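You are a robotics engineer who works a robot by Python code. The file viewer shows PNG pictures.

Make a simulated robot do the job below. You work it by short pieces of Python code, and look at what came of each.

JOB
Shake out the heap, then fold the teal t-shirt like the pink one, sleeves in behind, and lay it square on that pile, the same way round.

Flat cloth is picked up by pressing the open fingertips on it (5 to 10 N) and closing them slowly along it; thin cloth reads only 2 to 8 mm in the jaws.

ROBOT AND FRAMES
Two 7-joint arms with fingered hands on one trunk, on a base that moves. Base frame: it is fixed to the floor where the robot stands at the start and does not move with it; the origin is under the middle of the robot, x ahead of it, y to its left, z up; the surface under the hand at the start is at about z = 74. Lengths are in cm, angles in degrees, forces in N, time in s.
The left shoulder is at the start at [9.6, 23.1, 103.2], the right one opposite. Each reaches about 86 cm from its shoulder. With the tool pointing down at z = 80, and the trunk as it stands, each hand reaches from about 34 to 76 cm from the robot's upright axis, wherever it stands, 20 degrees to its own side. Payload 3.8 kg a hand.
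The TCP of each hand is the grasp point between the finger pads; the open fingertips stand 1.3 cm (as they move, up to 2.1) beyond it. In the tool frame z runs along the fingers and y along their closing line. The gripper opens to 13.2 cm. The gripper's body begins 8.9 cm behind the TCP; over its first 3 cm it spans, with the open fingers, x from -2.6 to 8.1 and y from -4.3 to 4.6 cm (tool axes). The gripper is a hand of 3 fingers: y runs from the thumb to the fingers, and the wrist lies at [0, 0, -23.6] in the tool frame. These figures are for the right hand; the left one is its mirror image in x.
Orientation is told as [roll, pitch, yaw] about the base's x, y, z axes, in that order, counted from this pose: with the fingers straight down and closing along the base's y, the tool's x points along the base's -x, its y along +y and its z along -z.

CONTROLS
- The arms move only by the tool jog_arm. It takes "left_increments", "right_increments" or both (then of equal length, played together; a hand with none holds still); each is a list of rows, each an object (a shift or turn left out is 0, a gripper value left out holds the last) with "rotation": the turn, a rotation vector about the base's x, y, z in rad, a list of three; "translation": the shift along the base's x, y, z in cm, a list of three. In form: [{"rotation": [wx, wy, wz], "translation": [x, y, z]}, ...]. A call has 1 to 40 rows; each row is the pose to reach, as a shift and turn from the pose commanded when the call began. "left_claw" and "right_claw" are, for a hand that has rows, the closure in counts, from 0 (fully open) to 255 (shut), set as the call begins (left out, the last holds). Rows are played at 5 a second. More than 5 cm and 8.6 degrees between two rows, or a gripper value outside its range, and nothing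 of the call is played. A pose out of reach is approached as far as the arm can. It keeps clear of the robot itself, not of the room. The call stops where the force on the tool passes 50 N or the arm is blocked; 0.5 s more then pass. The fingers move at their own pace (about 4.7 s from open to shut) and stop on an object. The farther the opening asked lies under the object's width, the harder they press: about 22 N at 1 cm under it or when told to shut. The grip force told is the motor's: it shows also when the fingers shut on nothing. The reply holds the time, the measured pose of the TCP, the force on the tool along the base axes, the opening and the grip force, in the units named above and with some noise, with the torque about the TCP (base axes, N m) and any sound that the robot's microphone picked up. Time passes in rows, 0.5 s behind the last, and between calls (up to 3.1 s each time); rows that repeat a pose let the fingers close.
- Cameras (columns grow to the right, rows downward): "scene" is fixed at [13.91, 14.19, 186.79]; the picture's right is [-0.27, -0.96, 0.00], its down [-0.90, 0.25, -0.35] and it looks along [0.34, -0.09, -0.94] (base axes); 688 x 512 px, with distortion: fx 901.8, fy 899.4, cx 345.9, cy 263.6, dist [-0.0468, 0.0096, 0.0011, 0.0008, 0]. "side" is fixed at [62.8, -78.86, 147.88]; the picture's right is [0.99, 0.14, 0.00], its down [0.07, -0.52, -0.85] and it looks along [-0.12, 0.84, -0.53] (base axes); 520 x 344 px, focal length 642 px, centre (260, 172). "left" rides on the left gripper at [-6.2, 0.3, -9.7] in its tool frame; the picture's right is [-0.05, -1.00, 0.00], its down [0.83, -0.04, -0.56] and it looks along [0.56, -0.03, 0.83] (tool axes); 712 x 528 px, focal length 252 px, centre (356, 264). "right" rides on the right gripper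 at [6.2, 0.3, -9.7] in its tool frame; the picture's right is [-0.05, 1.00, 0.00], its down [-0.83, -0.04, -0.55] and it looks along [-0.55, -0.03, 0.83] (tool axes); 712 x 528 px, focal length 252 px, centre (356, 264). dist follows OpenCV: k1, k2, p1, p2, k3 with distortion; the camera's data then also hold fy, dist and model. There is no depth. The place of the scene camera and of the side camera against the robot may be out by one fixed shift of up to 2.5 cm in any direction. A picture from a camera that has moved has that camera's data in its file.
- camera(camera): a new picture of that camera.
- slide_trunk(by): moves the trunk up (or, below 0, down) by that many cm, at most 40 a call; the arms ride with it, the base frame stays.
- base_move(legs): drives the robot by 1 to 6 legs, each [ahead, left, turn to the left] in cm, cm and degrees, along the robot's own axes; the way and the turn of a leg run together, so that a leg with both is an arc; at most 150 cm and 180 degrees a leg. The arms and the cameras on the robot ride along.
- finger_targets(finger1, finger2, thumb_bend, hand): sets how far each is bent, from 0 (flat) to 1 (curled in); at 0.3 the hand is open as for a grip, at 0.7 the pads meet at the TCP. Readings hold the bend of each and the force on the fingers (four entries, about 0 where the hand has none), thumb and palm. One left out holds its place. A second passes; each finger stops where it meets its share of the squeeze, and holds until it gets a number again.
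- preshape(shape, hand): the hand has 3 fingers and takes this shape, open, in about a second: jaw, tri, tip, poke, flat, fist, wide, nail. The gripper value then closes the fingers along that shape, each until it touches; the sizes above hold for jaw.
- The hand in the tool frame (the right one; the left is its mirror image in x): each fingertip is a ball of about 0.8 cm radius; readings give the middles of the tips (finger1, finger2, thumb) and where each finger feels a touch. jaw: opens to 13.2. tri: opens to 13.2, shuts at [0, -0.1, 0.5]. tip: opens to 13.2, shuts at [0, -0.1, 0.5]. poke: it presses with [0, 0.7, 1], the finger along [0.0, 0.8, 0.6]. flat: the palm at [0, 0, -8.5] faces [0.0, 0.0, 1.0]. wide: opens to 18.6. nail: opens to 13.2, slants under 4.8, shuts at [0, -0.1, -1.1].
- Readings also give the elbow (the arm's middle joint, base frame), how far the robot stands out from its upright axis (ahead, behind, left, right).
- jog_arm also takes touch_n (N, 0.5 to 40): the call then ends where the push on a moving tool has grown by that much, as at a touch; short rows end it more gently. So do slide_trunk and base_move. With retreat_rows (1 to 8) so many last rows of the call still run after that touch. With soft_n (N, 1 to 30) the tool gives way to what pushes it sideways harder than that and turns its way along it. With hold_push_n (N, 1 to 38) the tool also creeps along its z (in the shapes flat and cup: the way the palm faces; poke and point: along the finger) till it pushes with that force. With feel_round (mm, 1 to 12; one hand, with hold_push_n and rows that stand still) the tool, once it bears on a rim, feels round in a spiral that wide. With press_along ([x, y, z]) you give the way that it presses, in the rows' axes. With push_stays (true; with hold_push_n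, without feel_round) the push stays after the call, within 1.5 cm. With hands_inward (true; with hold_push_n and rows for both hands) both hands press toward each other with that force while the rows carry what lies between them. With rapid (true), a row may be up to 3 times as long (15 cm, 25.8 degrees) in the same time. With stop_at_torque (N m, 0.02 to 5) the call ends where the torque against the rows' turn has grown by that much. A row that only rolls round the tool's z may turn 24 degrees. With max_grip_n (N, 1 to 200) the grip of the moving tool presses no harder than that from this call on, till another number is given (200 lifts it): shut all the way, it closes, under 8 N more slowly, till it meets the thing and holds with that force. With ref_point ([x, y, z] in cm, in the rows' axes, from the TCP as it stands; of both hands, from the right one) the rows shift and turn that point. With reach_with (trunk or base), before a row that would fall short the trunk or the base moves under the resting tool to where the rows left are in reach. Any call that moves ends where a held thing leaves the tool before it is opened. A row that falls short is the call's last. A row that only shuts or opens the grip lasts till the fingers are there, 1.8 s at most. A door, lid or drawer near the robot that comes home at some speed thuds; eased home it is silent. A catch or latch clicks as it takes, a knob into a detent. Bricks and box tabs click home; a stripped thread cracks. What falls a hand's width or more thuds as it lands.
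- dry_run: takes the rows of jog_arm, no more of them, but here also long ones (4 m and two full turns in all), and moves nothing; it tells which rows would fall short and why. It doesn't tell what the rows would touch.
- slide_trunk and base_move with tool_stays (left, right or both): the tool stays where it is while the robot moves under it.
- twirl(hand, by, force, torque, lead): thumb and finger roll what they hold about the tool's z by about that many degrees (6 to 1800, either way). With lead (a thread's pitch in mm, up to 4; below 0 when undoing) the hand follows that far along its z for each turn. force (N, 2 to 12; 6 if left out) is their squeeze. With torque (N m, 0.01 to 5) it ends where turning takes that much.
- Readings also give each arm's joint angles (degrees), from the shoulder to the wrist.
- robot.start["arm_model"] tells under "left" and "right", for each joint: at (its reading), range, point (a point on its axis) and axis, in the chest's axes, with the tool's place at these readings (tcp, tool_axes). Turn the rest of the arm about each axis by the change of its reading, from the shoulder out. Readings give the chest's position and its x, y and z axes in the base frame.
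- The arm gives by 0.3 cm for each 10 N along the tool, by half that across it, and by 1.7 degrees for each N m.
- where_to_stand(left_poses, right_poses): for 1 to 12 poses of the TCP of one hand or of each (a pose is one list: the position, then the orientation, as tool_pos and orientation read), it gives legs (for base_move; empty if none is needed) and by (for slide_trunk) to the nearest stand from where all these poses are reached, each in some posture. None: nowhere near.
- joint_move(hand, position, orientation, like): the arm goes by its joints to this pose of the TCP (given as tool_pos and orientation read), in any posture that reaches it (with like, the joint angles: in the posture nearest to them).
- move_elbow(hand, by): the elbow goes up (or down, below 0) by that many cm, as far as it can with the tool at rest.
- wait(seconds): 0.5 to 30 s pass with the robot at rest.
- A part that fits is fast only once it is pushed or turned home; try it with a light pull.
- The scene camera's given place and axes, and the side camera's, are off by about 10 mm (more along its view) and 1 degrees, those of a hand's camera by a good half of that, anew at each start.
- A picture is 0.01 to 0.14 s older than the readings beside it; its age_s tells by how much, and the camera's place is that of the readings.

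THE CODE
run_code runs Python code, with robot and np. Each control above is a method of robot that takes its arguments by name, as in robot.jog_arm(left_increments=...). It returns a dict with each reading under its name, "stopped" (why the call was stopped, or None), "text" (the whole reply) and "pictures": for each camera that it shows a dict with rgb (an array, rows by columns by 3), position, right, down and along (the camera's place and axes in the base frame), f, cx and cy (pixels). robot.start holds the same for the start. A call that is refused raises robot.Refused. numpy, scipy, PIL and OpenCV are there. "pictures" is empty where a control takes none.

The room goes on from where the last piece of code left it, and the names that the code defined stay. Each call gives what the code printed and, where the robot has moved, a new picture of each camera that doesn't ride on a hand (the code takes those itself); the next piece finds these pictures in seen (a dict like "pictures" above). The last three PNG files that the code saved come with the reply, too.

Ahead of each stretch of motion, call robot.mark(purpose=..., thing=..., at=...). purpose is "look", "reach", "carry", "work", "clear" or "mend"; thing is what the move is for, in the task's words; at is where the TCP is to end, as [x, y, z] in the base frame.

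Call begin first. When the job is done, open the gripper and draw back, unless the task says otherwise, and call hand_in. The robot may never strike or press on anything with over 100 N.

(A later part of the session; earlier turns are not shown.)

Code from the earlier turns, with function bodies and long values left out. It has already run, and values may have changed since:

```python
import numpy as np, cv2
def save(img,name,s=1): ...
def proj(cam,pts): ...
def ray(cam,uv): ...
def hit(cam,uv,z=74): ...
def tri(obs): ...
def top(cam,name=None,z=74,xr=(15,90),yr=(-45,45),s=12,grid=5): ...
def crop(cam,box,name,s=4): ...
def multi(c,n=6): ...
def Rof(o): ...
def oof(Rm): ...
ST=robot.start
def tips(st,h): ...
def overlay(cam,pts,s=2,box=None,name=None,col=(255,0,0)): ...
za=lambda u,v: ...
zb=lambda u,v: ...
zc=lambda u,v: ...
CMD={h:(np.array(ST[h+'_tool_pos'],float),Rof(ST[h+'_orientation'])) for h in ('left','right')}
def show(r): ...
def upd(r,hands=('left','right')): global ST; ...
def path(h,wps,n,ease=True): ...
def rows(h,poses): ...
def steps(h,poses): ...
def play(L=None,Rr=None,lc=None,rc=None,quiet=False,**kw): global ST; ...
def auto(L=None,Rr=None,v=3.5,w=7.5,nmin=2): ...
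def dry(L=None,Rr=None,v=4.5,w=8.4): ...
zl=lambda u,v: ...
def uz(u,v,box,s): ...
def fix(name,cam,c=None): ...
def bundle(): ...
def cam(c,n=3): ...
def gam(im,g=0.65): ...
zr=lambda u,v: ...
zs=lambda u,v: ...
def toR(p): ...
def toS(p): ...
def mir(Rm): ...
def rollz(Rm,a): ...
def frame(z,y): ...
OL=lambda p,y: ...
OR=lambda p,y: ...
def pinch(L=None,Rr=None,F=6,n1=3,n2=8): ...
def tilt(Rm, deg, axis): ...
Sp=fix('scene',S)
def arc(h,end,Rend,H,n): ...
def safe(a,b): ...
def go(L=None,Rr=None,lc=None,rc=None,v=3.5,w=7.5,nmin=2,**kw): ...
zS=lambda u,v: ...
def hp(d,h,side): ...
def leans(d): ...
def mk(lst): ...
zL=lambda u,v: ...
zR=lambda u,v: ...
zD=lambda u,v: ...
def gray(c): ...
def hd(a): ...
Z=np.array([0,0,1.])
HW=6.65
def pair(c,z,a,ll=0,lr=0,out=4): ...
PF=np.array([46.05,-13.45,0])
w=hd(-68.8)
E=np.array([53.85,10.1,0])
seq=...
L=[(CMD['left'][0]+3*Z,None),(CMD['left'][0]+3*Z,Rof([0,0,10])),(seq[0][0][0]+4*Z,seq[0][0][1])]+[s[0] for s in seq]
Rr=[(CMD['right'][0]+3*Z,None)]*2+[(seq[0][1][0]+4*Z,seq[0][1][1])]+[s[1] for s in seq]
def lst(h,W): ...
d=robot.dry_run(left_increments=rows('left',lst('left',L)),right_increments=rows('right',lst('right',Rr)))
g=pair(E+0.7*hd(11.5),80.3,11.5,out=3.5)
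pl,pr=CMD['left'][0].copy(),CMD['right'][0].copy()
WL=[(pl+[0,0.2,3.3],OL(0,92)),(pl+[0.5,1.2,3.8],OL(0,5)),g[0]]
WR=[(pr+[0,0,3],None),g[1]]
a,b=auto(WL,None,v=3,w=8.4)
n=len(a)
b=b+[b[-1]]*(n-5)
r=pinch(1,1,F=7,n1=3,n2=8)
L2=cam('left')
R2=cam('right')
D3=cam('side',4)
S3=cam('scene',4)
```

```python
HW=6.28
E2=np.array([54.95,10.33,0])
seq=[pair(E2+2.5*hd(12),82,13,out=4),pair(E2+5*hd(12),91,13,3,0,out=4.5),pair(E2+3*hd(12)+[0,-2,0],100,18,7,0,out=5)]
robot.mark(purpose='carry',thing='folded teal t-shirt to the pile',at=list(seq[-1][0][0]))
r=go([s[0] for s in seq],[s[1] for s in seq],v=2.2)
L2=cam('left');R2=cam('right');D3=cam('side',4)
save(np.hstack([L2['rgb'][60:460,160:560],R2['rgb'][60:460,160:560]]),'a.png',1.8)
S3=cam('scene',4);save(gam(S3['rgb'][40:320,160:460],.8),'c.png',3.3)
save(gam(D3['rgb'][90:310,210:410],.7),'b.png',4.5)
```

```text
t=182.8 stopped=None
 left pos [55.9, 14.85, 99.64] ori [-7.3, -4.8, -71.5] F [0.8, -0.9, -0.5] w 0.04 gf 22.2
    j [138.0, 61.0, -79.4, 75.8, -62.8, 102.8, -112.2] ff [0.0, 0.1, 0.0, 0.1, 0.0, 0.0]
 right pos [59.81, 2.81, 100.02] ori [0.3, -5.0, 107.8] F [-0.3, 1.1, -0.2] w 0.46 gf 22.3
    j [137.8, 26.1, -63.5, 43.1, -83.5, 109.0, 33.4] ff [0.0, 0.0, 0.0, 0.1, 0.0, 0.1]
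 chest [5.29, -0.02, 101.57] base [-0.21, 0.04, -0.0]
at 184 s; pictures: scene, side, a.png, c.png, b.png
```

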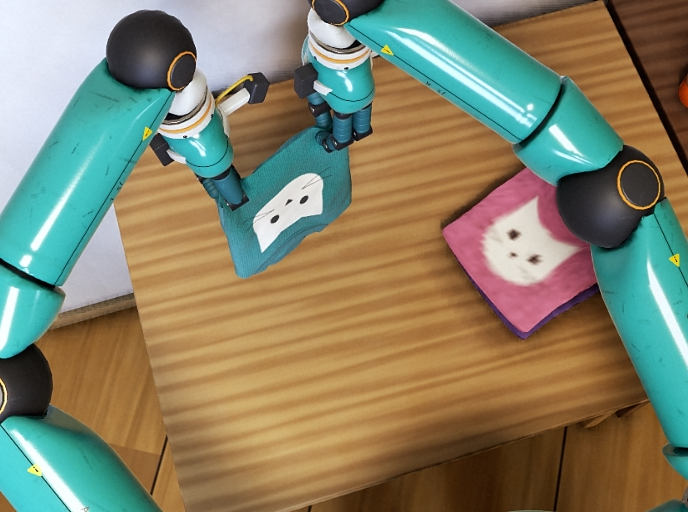

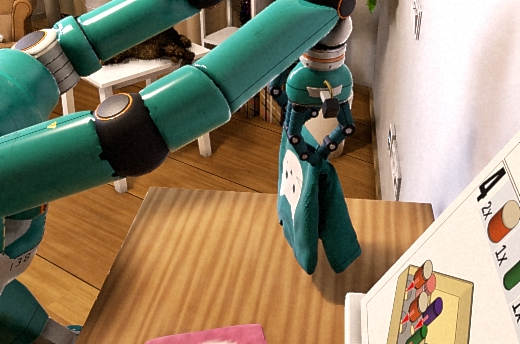

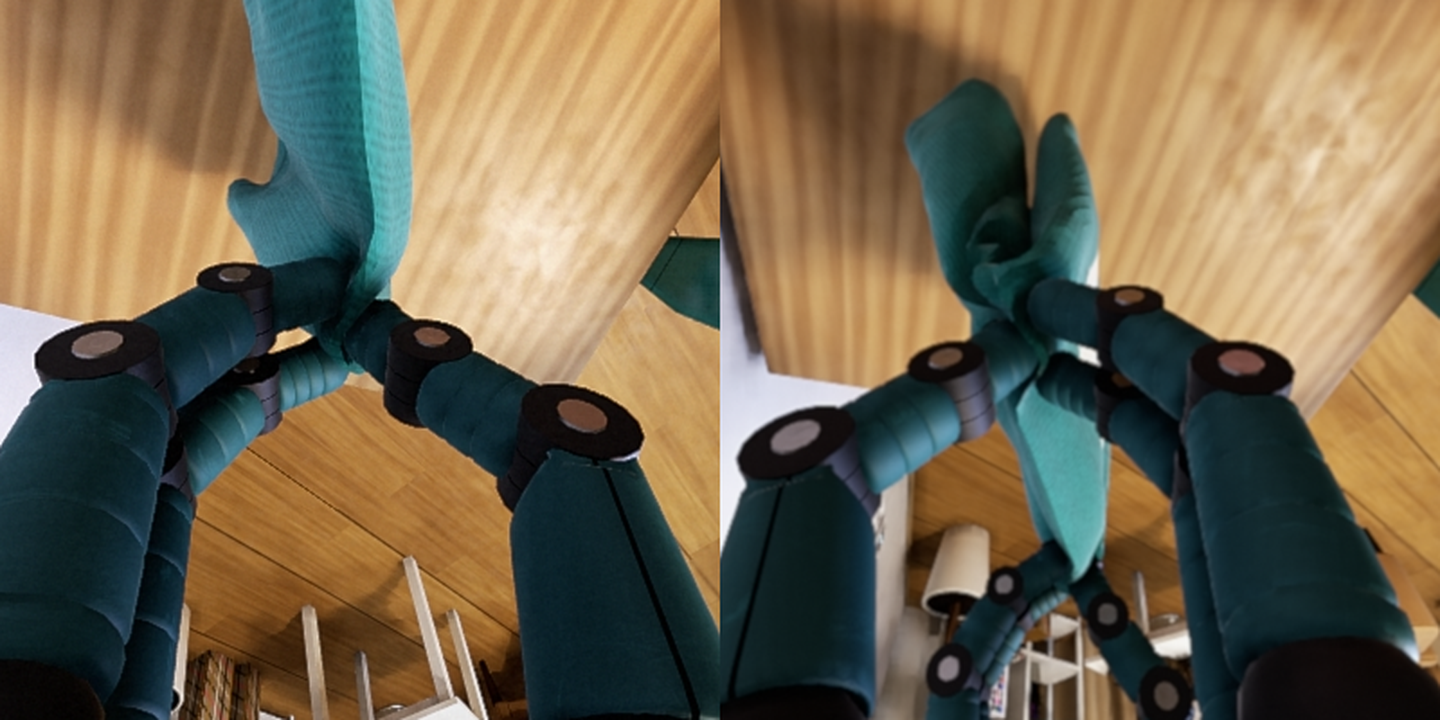

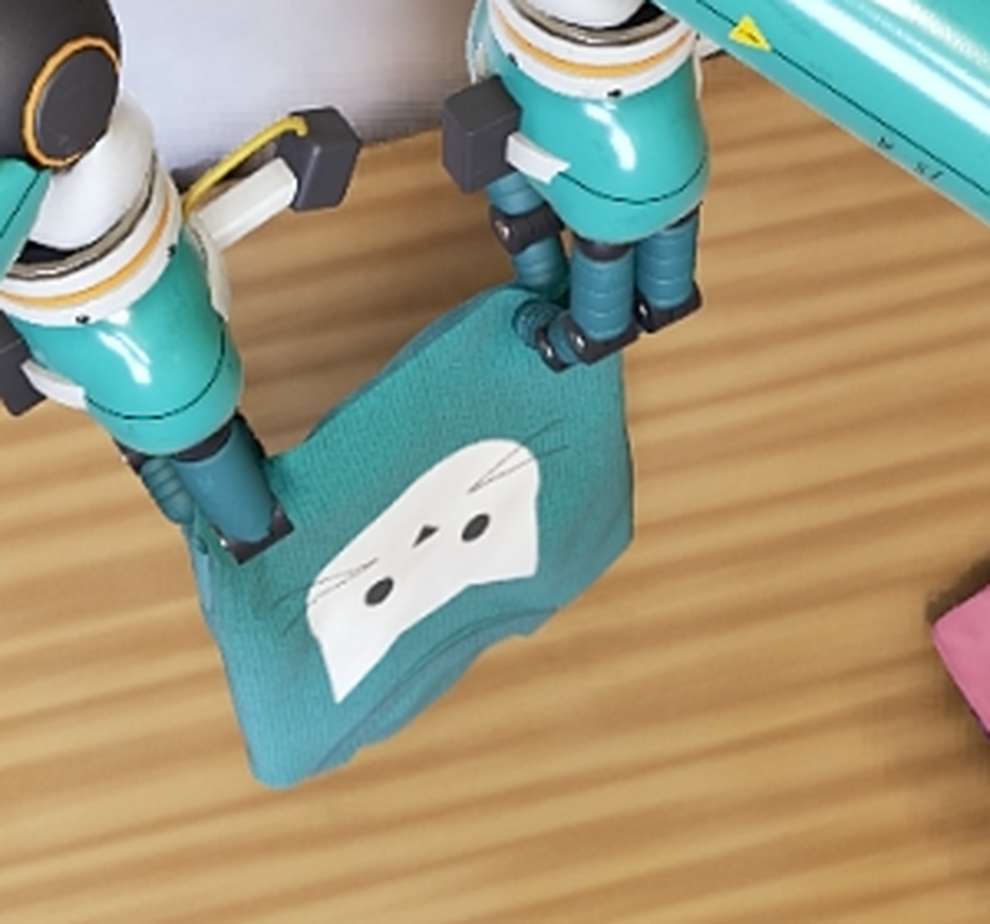

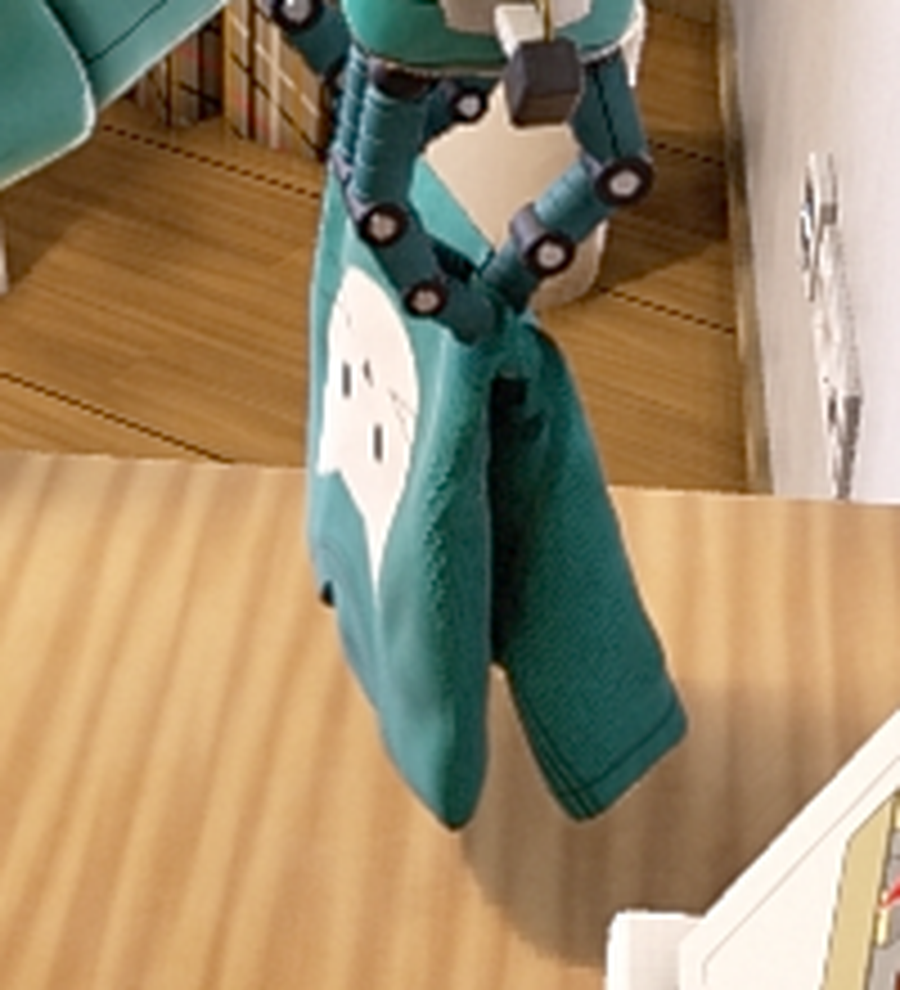

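```python
L2=cam('left',6);R2=cam('right',6);D3=cam('side',8);S3=cam('scene',6)
save(gam(R2['rgb'][80:330,230:420],.55),'a.png',4.5)
save(gam(D3['rgb'][150:290,265:380],.55),'b.png',7.5)
zD=lambda u,v:uz(u,v,(210,90),4.5); zR=lambda u,v:uz(u-720,v,(160,60),1.8)
print('fold corner',tri([(D3,zD(688,728)),(R2,zR(907,132))]))
print('flap edge',tri([(D3,zD(582,820)),(R2,zR(975,80))]))
print('shoulder',tri([(D3,zD(457,830)),(R2,zR(1060,114))]))
print('shoulder',tri([(D3,zD(457,830)),(S3,uz(632,540,(160,40),3.3))]))
print('eyes',tri([(D3,zD(378,442)),(S3,uz(477,527,(160,40),3.3))]),tri([(D3,zD(346,380)),(S3,uz(379,591,(160,40),3.3))]))
print('left shoulder',tri([(D3,zD(325,603)),(S3,uz(278,788,(160,40),3.3))]))
```

```text
fold corner (array([68.51282957,  3.24633342, 81.8841621 ]), [0.06452537042401889, 0.06452537042400563])
flap edge (array([6.52320459e+01, 5.85143020e-02, 7.99808908e+01]), [0.16843774090916383, 0.16843774090916358])
shoulder (array([60.52018309,  0.74302406, 78.33774332]), [0.14939039090467077, 0.14939039090467773])
shoulder (array([60.44688616,  0.19477075, 78.64261999]), [0.2758662182709998, 0.27586621827102664])
eyes (array([56.86257849,  6.79875161, 90.70343181]), [0.04954367032267414, 0.04954367032265919]) (array([55.31364241, 10.67618716, 90.74742664]), [0.02351548927090227, 0.023515489270901788])
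left shoulder (array([54.24264303, 15.88868881, 76.61284794]), [0.09324069775379827, 0.0932406977538055])
at 184 s; pictures: a.png, b.png
```

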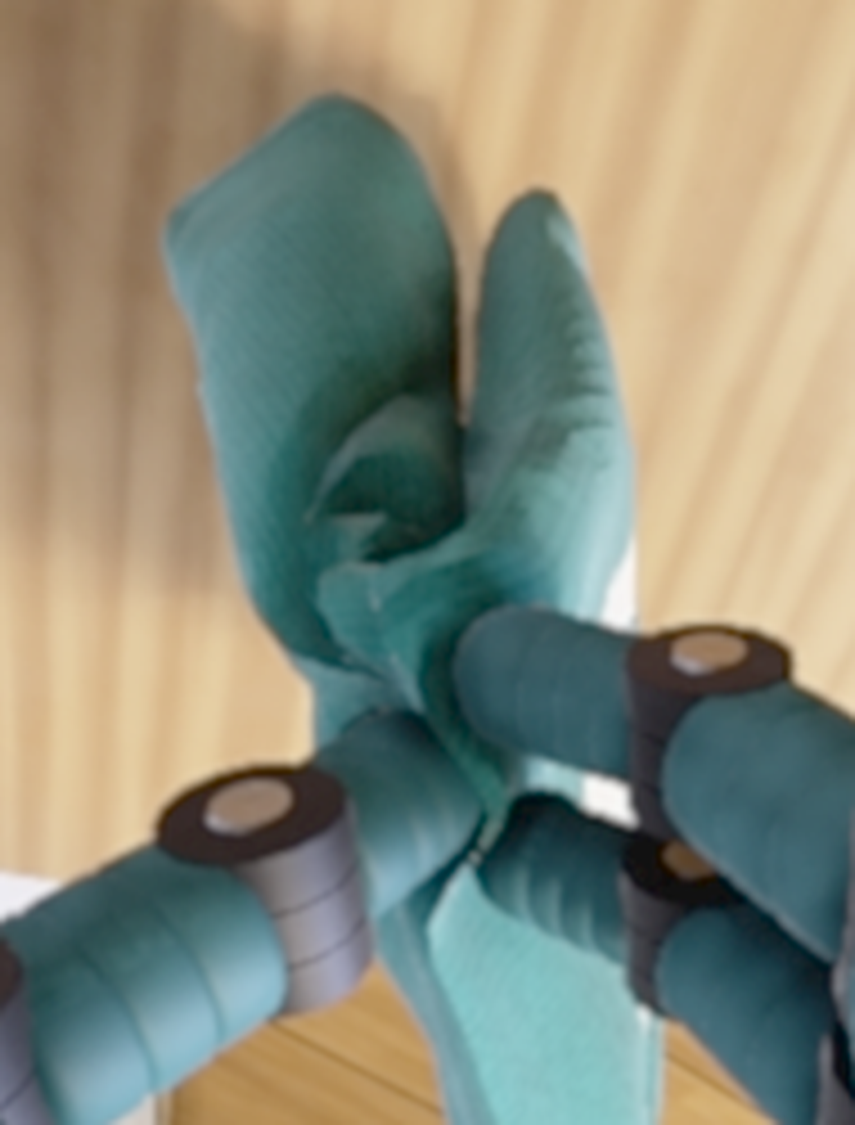

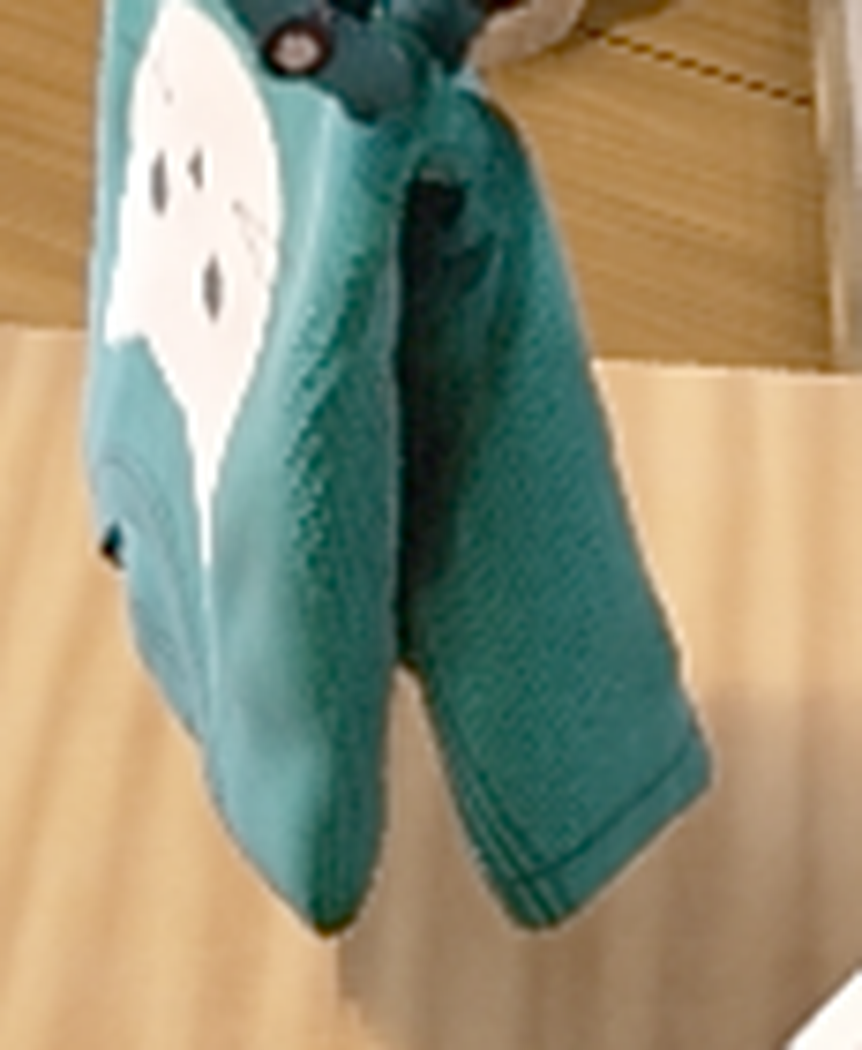

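```python
A=109.7; nq=hd(201.2)
def at(s,q,z,ll,lr,a=None,out=5): return pair(PF+s*w+q*nq,z,A if a is None else a,ll,lr,out)
seq=[pair([55,-4,0],102,40,14,4,5),pair([52,-20,0],103,80,26,12,5),at(23,4.5,103,36,24)]
a,b=auto([s[0] for s in seq],[s[1] for s in seq],v=2.2,w=5);print(len(a))
if safe(a,b):
    robot.mark(purpose='carry',thing='folded teal t-shirt to the pile',at=list(seq[-1][0][0]))
    r=play(a,b)
    r=robot.wait(seconds=1)
    L2=cam('left');R2=cam('right');D3=cam('side',4);S3=cam('scene',4)
    save(gam(L2['rgb'],.7),'a.png',1.6);save(gam(R2['rgb'],.7),'b.png',1.6)
    save(gam(S3['rgb'][100:420,400:688],.8),'c.png',3.3)
```

```text
29
t=190.3 stopped=None
 left pos [44.22, -38.61, 102.62] ori [-36.2, -3.9, 22.7] F [0.3, 0.4, -0.5] w 0.04 gf 22.2
    j [160.6, -1.3, -87.6, 44.5, -63.4, 59.3, 13.5] ff [0.0, 0.0, 0.0, 0.0, 0.0, 0.0]
 right pos [56.04, -34.5, 102.99] ori [24.6, -4.3, -162.7] F [-0.3, -0.1, 0.4] w 0.38 gf 22.0
    j [153.4, 73.2, -102.0, 84.9, -83.6, 110.3, -72.8] ff [0.0, 0.1, 0.0, 0.0, 0.0, 0.0]
 chest [5.28, 0.0, 101.59] base [-0.21, 0.04, -0.0]
at 192 s; pictures: scene, side, a.png, b.png, c.png
```

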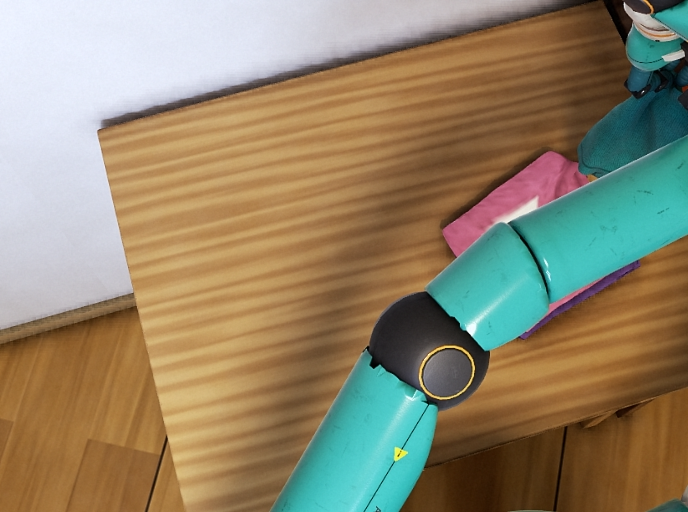

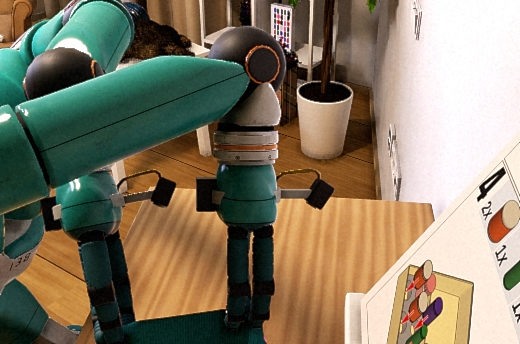

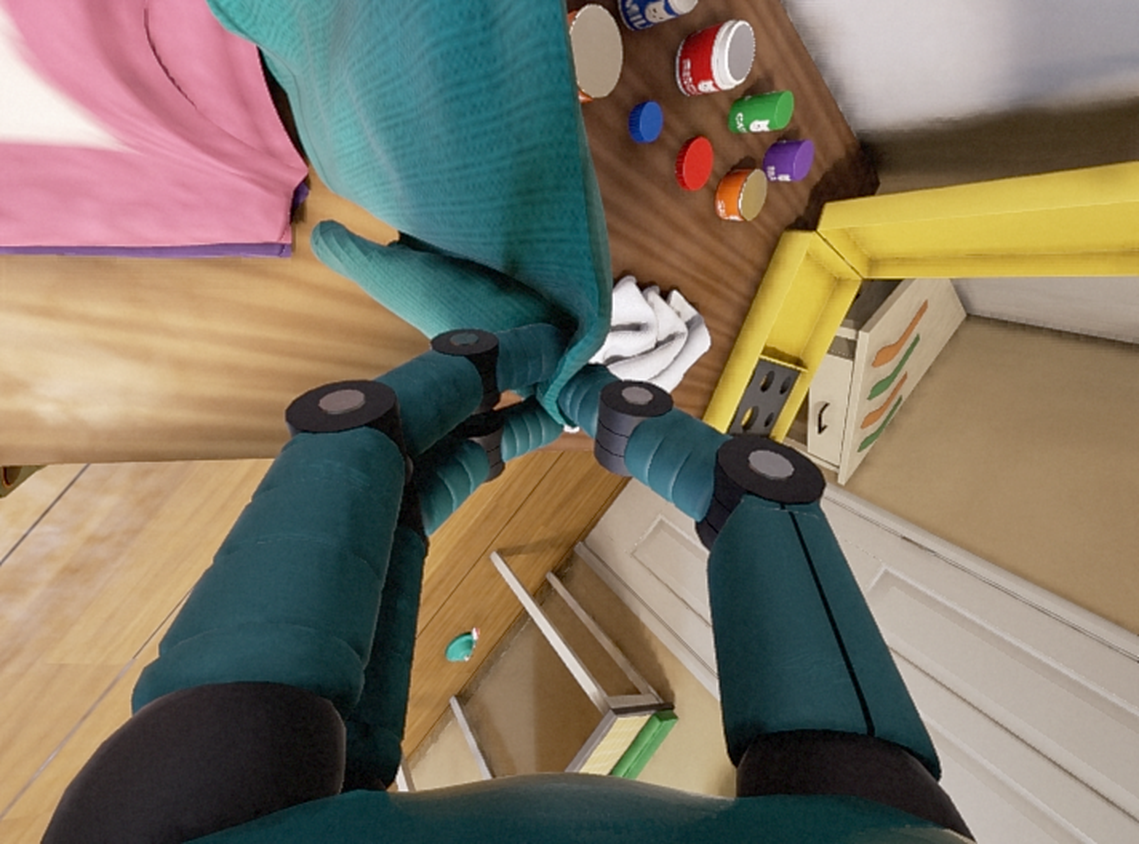

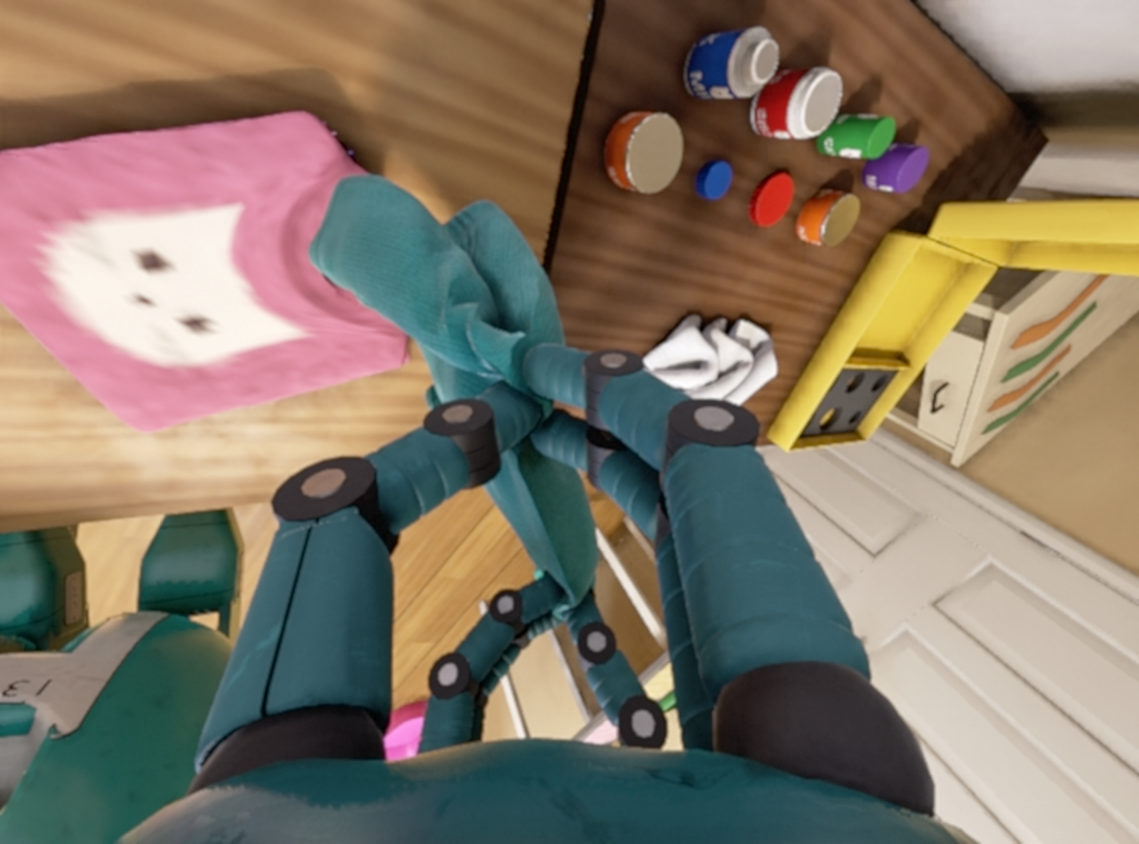

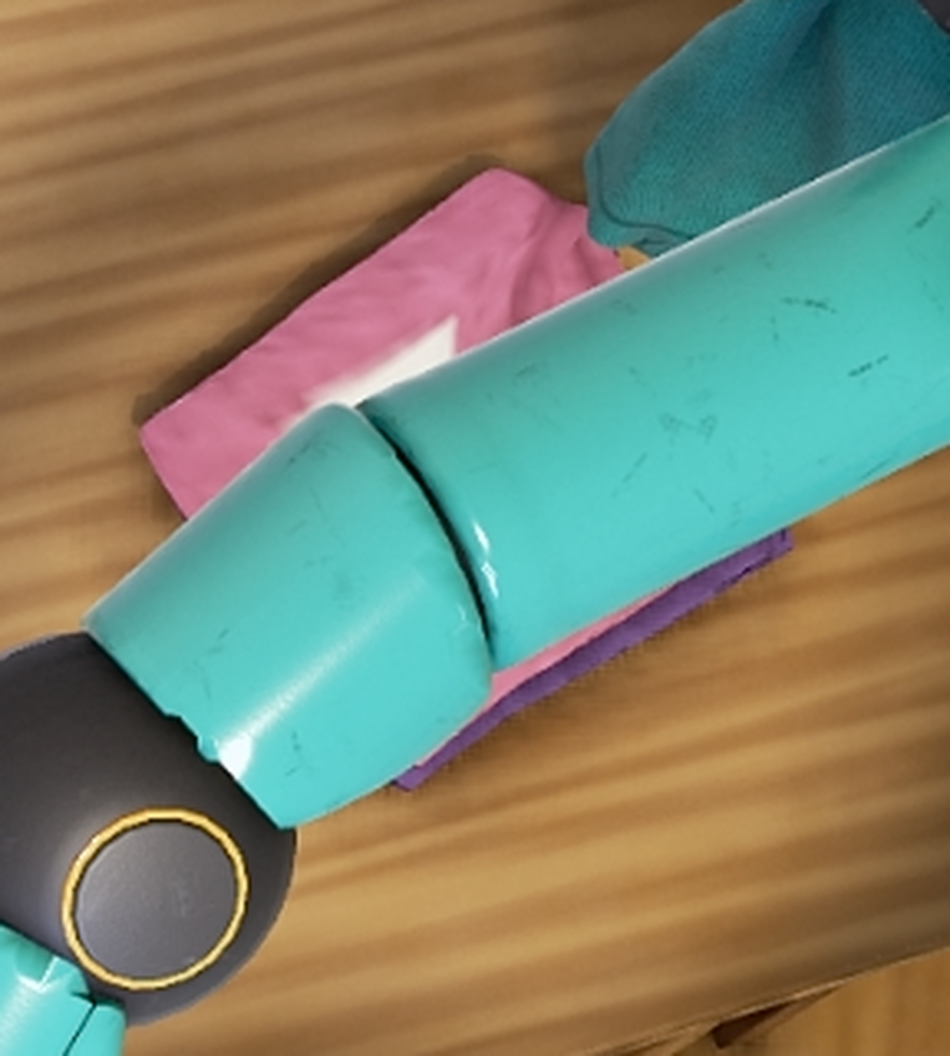

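```python
L2=cam('left',6);R2=cam('right',6);S3=cam('scene',6)
def sq(p): d=np.array(p)-PF; return np.array([d@w,d@nq,p[2]]).round(1)
def T_(*o): p,e=tri(list(o)); return sq(p),np.round(e,2)
z16=lambda u,v:uz(u,v,(0,0),1.6); zS=lambda u,v:uz(u,v,(400,100),3.3)
print('ear',T_((L2,z16(117,142)),(R2,z16(305,335))),T_((Sp,zc(712,510)),(R2,z16(305,335))),T_((Sp,zc(712,510)),(L2,z16(117,142))))
print('corner C',T_((L2,z16(290,243)),(R2,z16(405,362))),T_((Sp,zc(962,510)),(L2,z16(290,243))))
print('eye',T_((Sp,zc(397,447)),(R2,z16(151,260))),T_((Sp,zc(490,560)),(R2,z16(196,324))))
print('corner D',T_((Sp,zc(570,72)),(R2,z16(305,112))))
print('fold corner',T_((S3,zS(603,245)),(R2,z16(311,255))))
print('flap edge',T_((S3,zS(585,165)),(R2,z16(345,180))))
print('left hem',T_((L2,z16(318,226)),(R2,z16(428,395))))
print('TCP',sq(ST['left_tool_pos']),sq(ST['right_tool_pos']))
save(gam(R2['rgb'][90:290,170:380],.6),'a.png',5)
save(gam(L2['rgb'][0:230,100:400],.6),'b.png',4)
save(gam(S3['rgb'][60:200,555:688],.6),'c.png',7)
```

```text
ear (array([12.6,  4.1, 76.2]), array([0.19, 0.19])) (array([12.9,  3.9, 77.7]), array([0.44, 0.44])) (array([13. ,  4.3, 78.2]), array([0.03, 0.03]))
corner C (array([19. ,  9.3, 75. ]), array([0.3, 0.3])) (array([18.9,  8.8, 78.4]), array([0.25, 0.25]))
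eye (array([ 7. , -2.9, 77.6]), array([0.31, 0.31])) (array([ 7. ,  1.4, 77.5]), array([0.28, 0.28]))
corner D (array([18.8, -9.1, 78.2]), array([0.42, 0.42]))
fold corner (array([16.6, -2.7, 84.1]), array([0.48, 0.48]))
flap edge (array([19.6, -6.1, 82. ]), array([0.25, 0.25]))
left hem (array([19.8,  7.6, 84.6]), array([0.1, 0.1]))
TCP [ 22.8  10.8 102.6] [ 23.2  -1.7 103. ]
at 192 s; pictures: a.png, b.png, c.png
```

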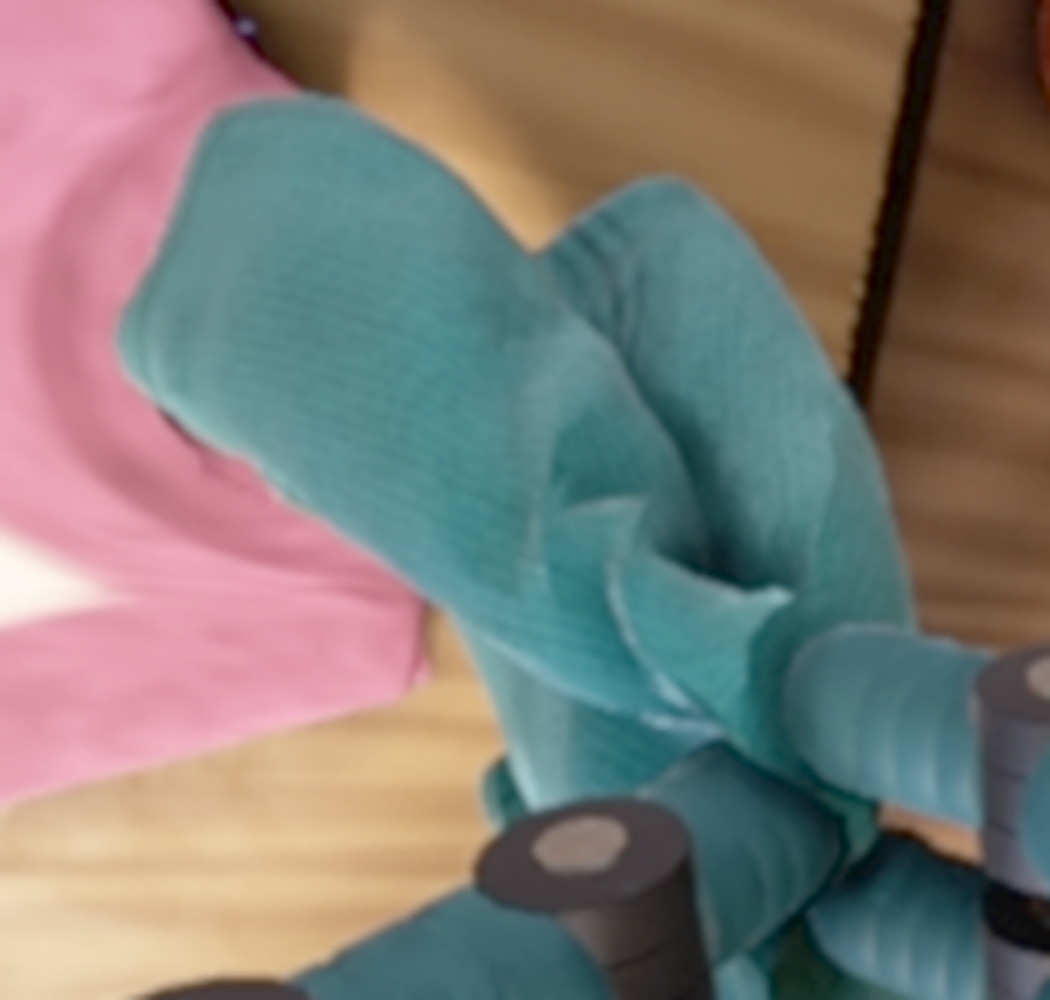

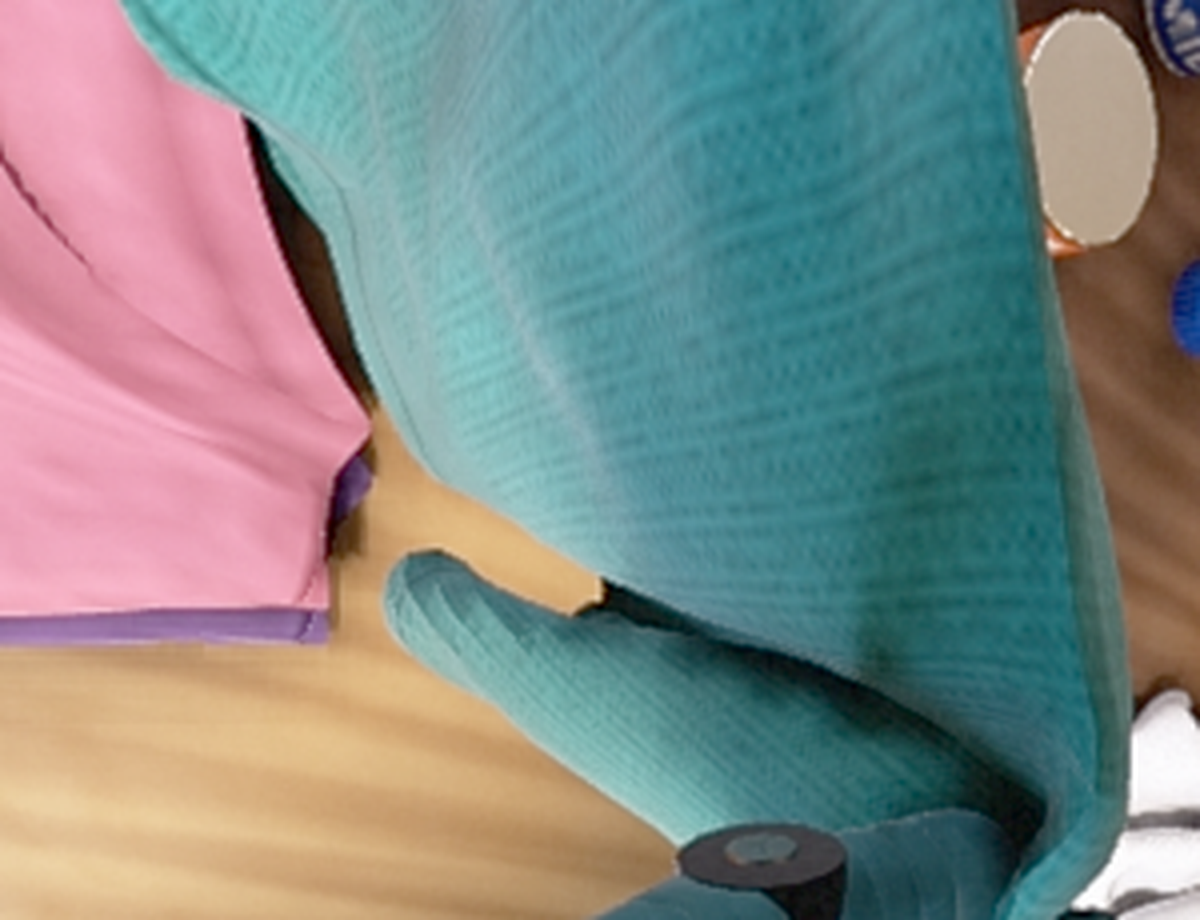

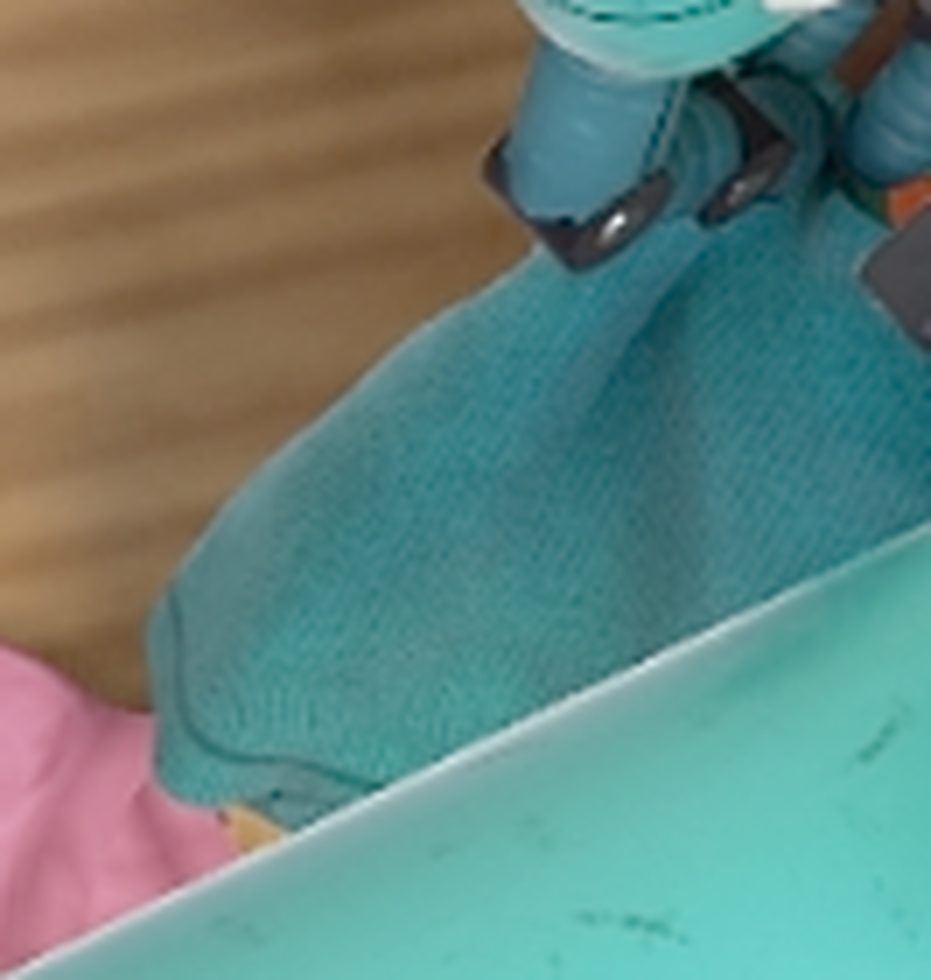

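```python
seq=[at(22.6,4.6,99.5,36,24),at(22.0,4.0,97.3,36,24),at(20,1.8,96.3,36,25),at(17.5,-0.6,95.5,37,27)]
robot.mark(purpose='carry',thing='folded teal t-shirt onto the pile',at=list(at(1,0,80.5,40,35)[0][0]))
r=go([s[0] for s in seq],[s[1] for s in seq],v=1.0)
L2=cam('left');R2=cam('right');D3=cam('side',4);S3=cam('scene',4)
save(gam(L2['rgb'][0:400,0:520],.65),'a.png',2.2);save(gam(R2['rgb'][0:400,0:520],.65),'b.png',2.2)
save(gam(S3['rgb'][60:380,400:688],.7),'c.png',3.3)
```

```text
t=195.9 stopped=None
 left pos [46.96, -31.64, 95.1] ori [-37.4, -3.6, 22.8] F [0.5, 0.3, -0.2] w 0.04 gf 22.1
    j [155.0, 14.3, -96.1, 74.2, -72.8, 44.0, 26.2] ff [0.0, 0.0, 0.0, 0.1, 0.0, 0.1]
 right pos [58.9, -27.56, 95.49] ori [26.9, -4.3, -162.7] F [-0.7, 0.0, 0.0] w 0.38 gf 21.7
    j [146.2, 62.5, -103.1, 85.2, -84.2, 103.1, -62.1] ff [0.0, 0.0, 0.0, 0.1, 0.0, 0.0]
 chest [5.27, -0.01, 101.62] base [-0.21, 0.04, -0.0]
at 196 s; pictures: scene, side, a.png, b.png, c.png
```

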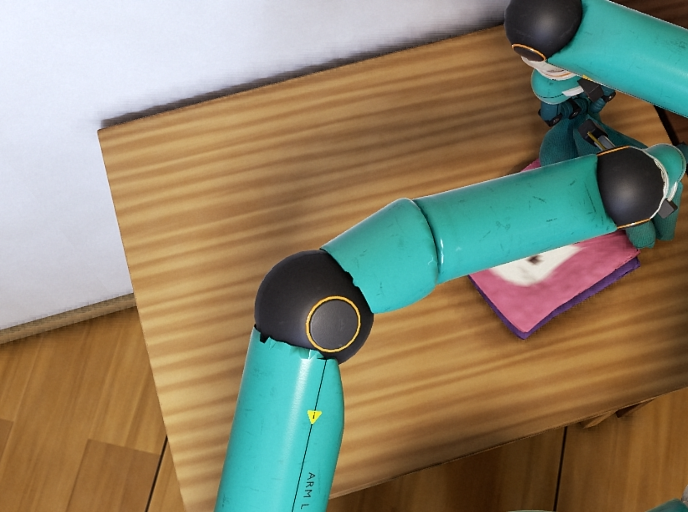

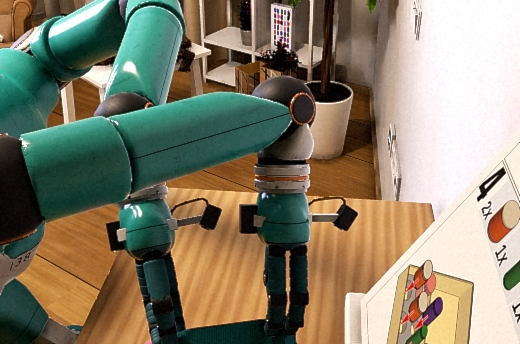

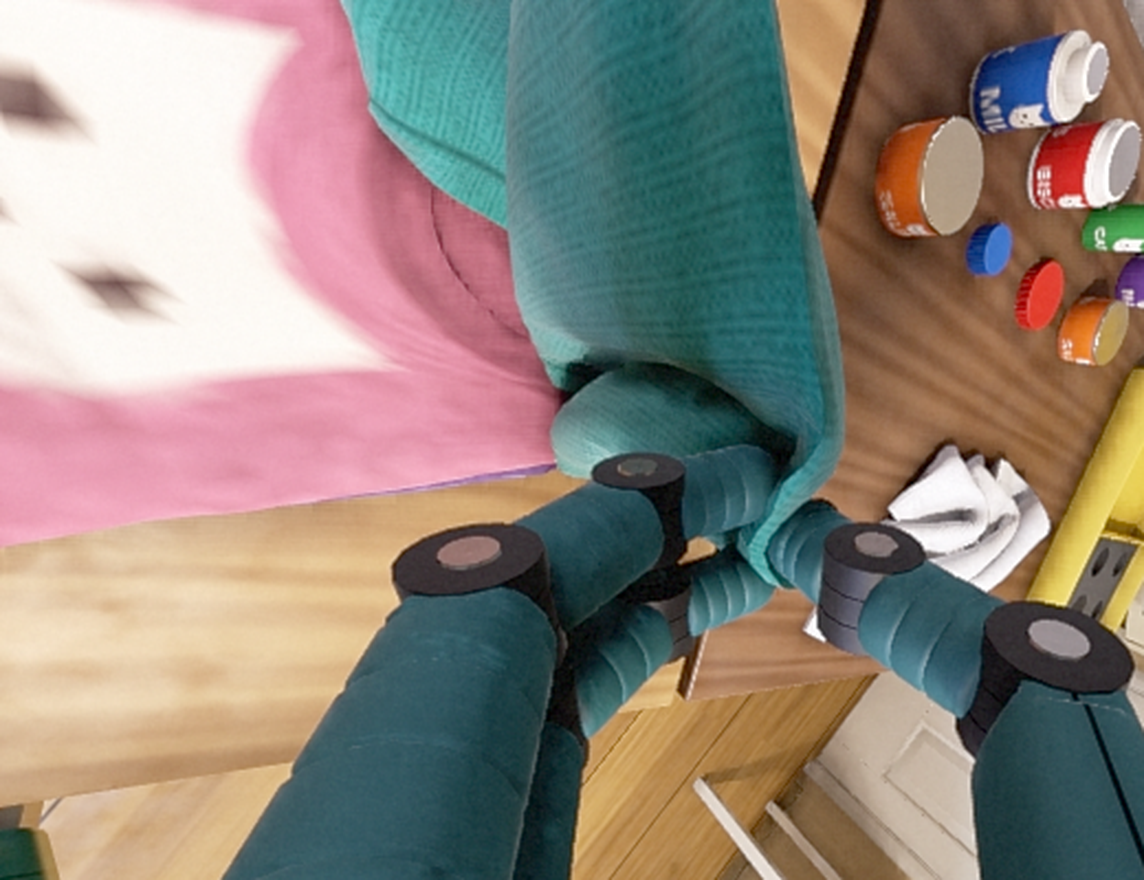

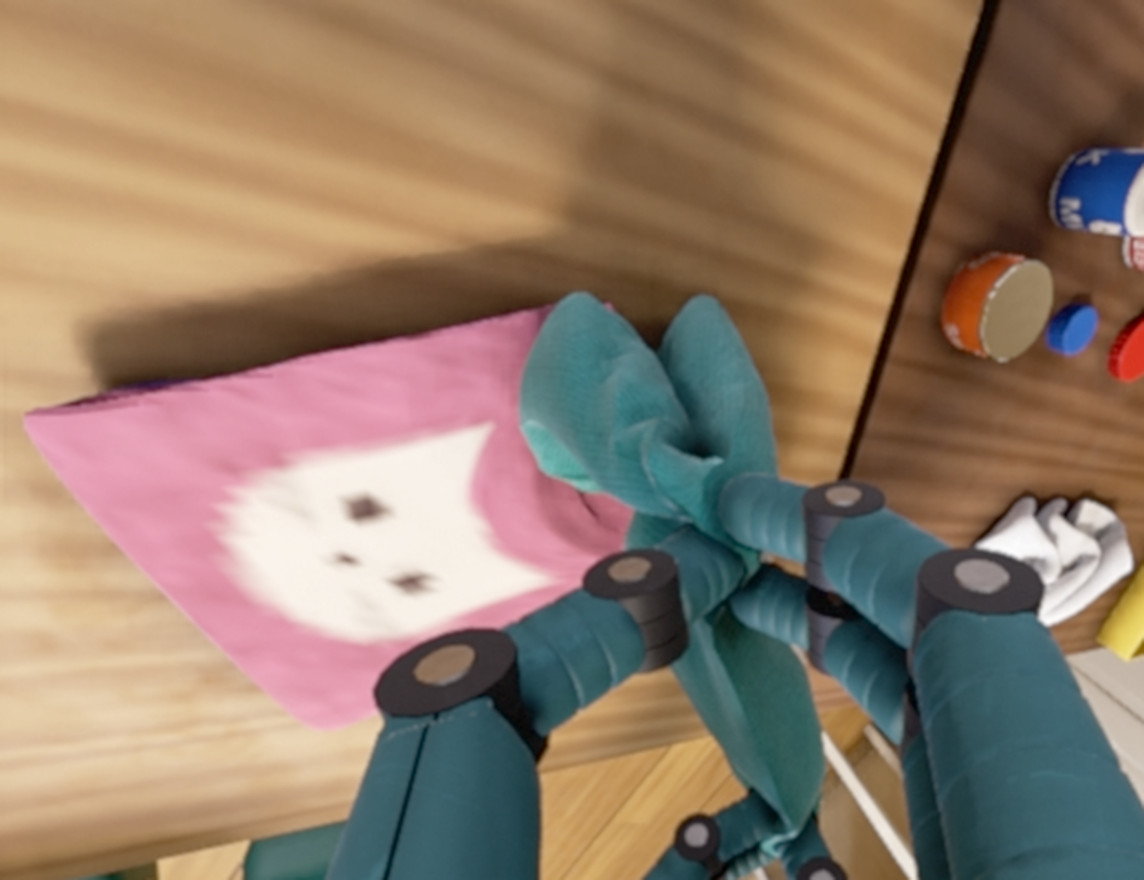

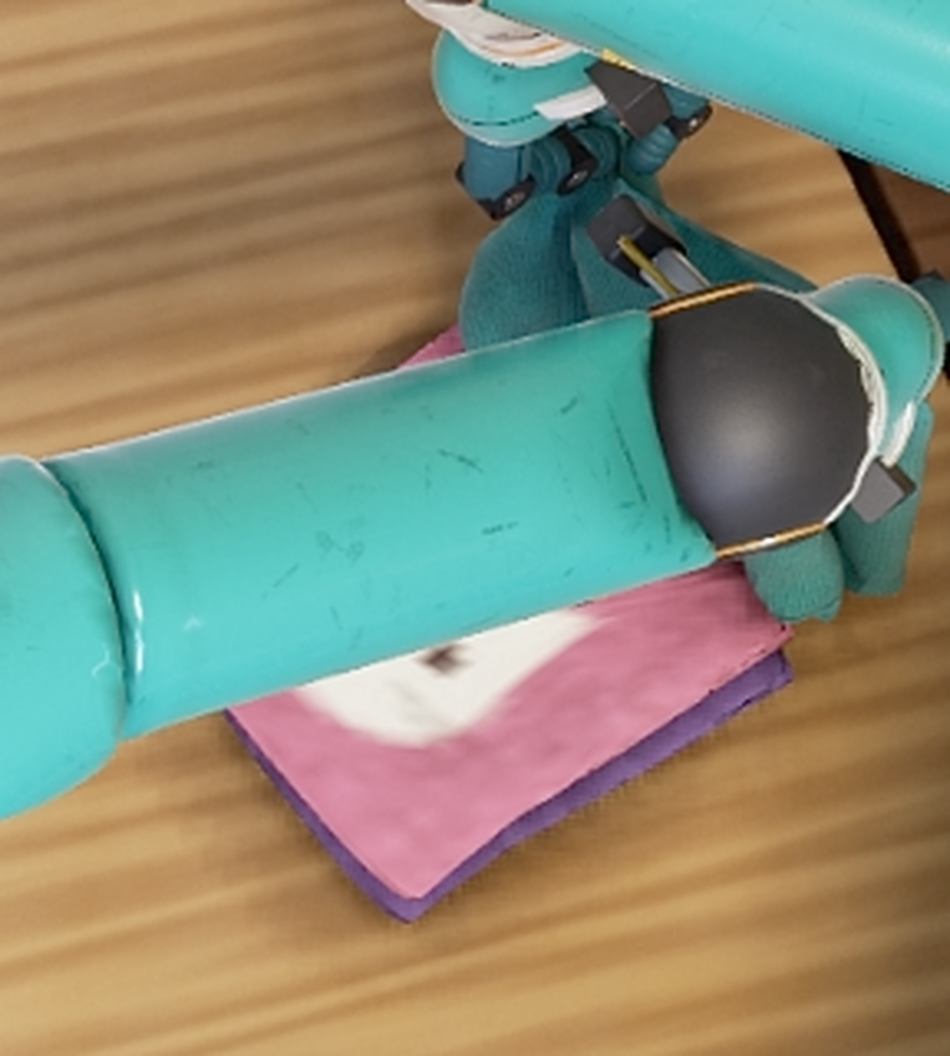

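```python
seq=[at(14,-0.6,94.3,38,29),at(9.5,-0.3,91.3,39,32)]
r=go([s[0] for s in seq],[s[1] for s in seq],v=1.1)
L2=cam('left');R2=cam('right');D3=cam('side',4);S3=cam('scene',4)
save(gam(L2['rgb'][0:400,0:560],.65),'a.png',2.0);save(gam(R2['rgb'][0:400,40:600],.65),'b.png',2.0)
save(gam(S3['rgb'][60:380,400:688],.7),'c.png',3.3)
```

```text
t=198.5 stopped=None
 left pos [43.75, -24.28, 90.92] ori [-39.1, -3.8, 23.0] F [0.6, 0.3, -0.1] w 0.04 gf 22.5
    j [153.5, 26.8, -99.0, 100.9, -94.0, 38.0, 49.2] ff [0.1, 0.0, 0.0, 0.0, 0.0, 0.0]
 right pos [55.69, -20.16, 91.3] ori [32.4, -4.3, -163.0] F [-0.4, 0.4, 0.0] w 0.38 gf 21.9
    j [145.4, 53.0, -104.5, 92.9, -83.0, 102.7, -45.5] ff [0.0, 0.1, 0.1, 0.0, 0.0, 0.0]
 chest [5.27, -0.01, 101.58] base [-0.21, 0.04, -0.0]
at 199 s; pictures: scene, side, a.png, b.png, c.png
```

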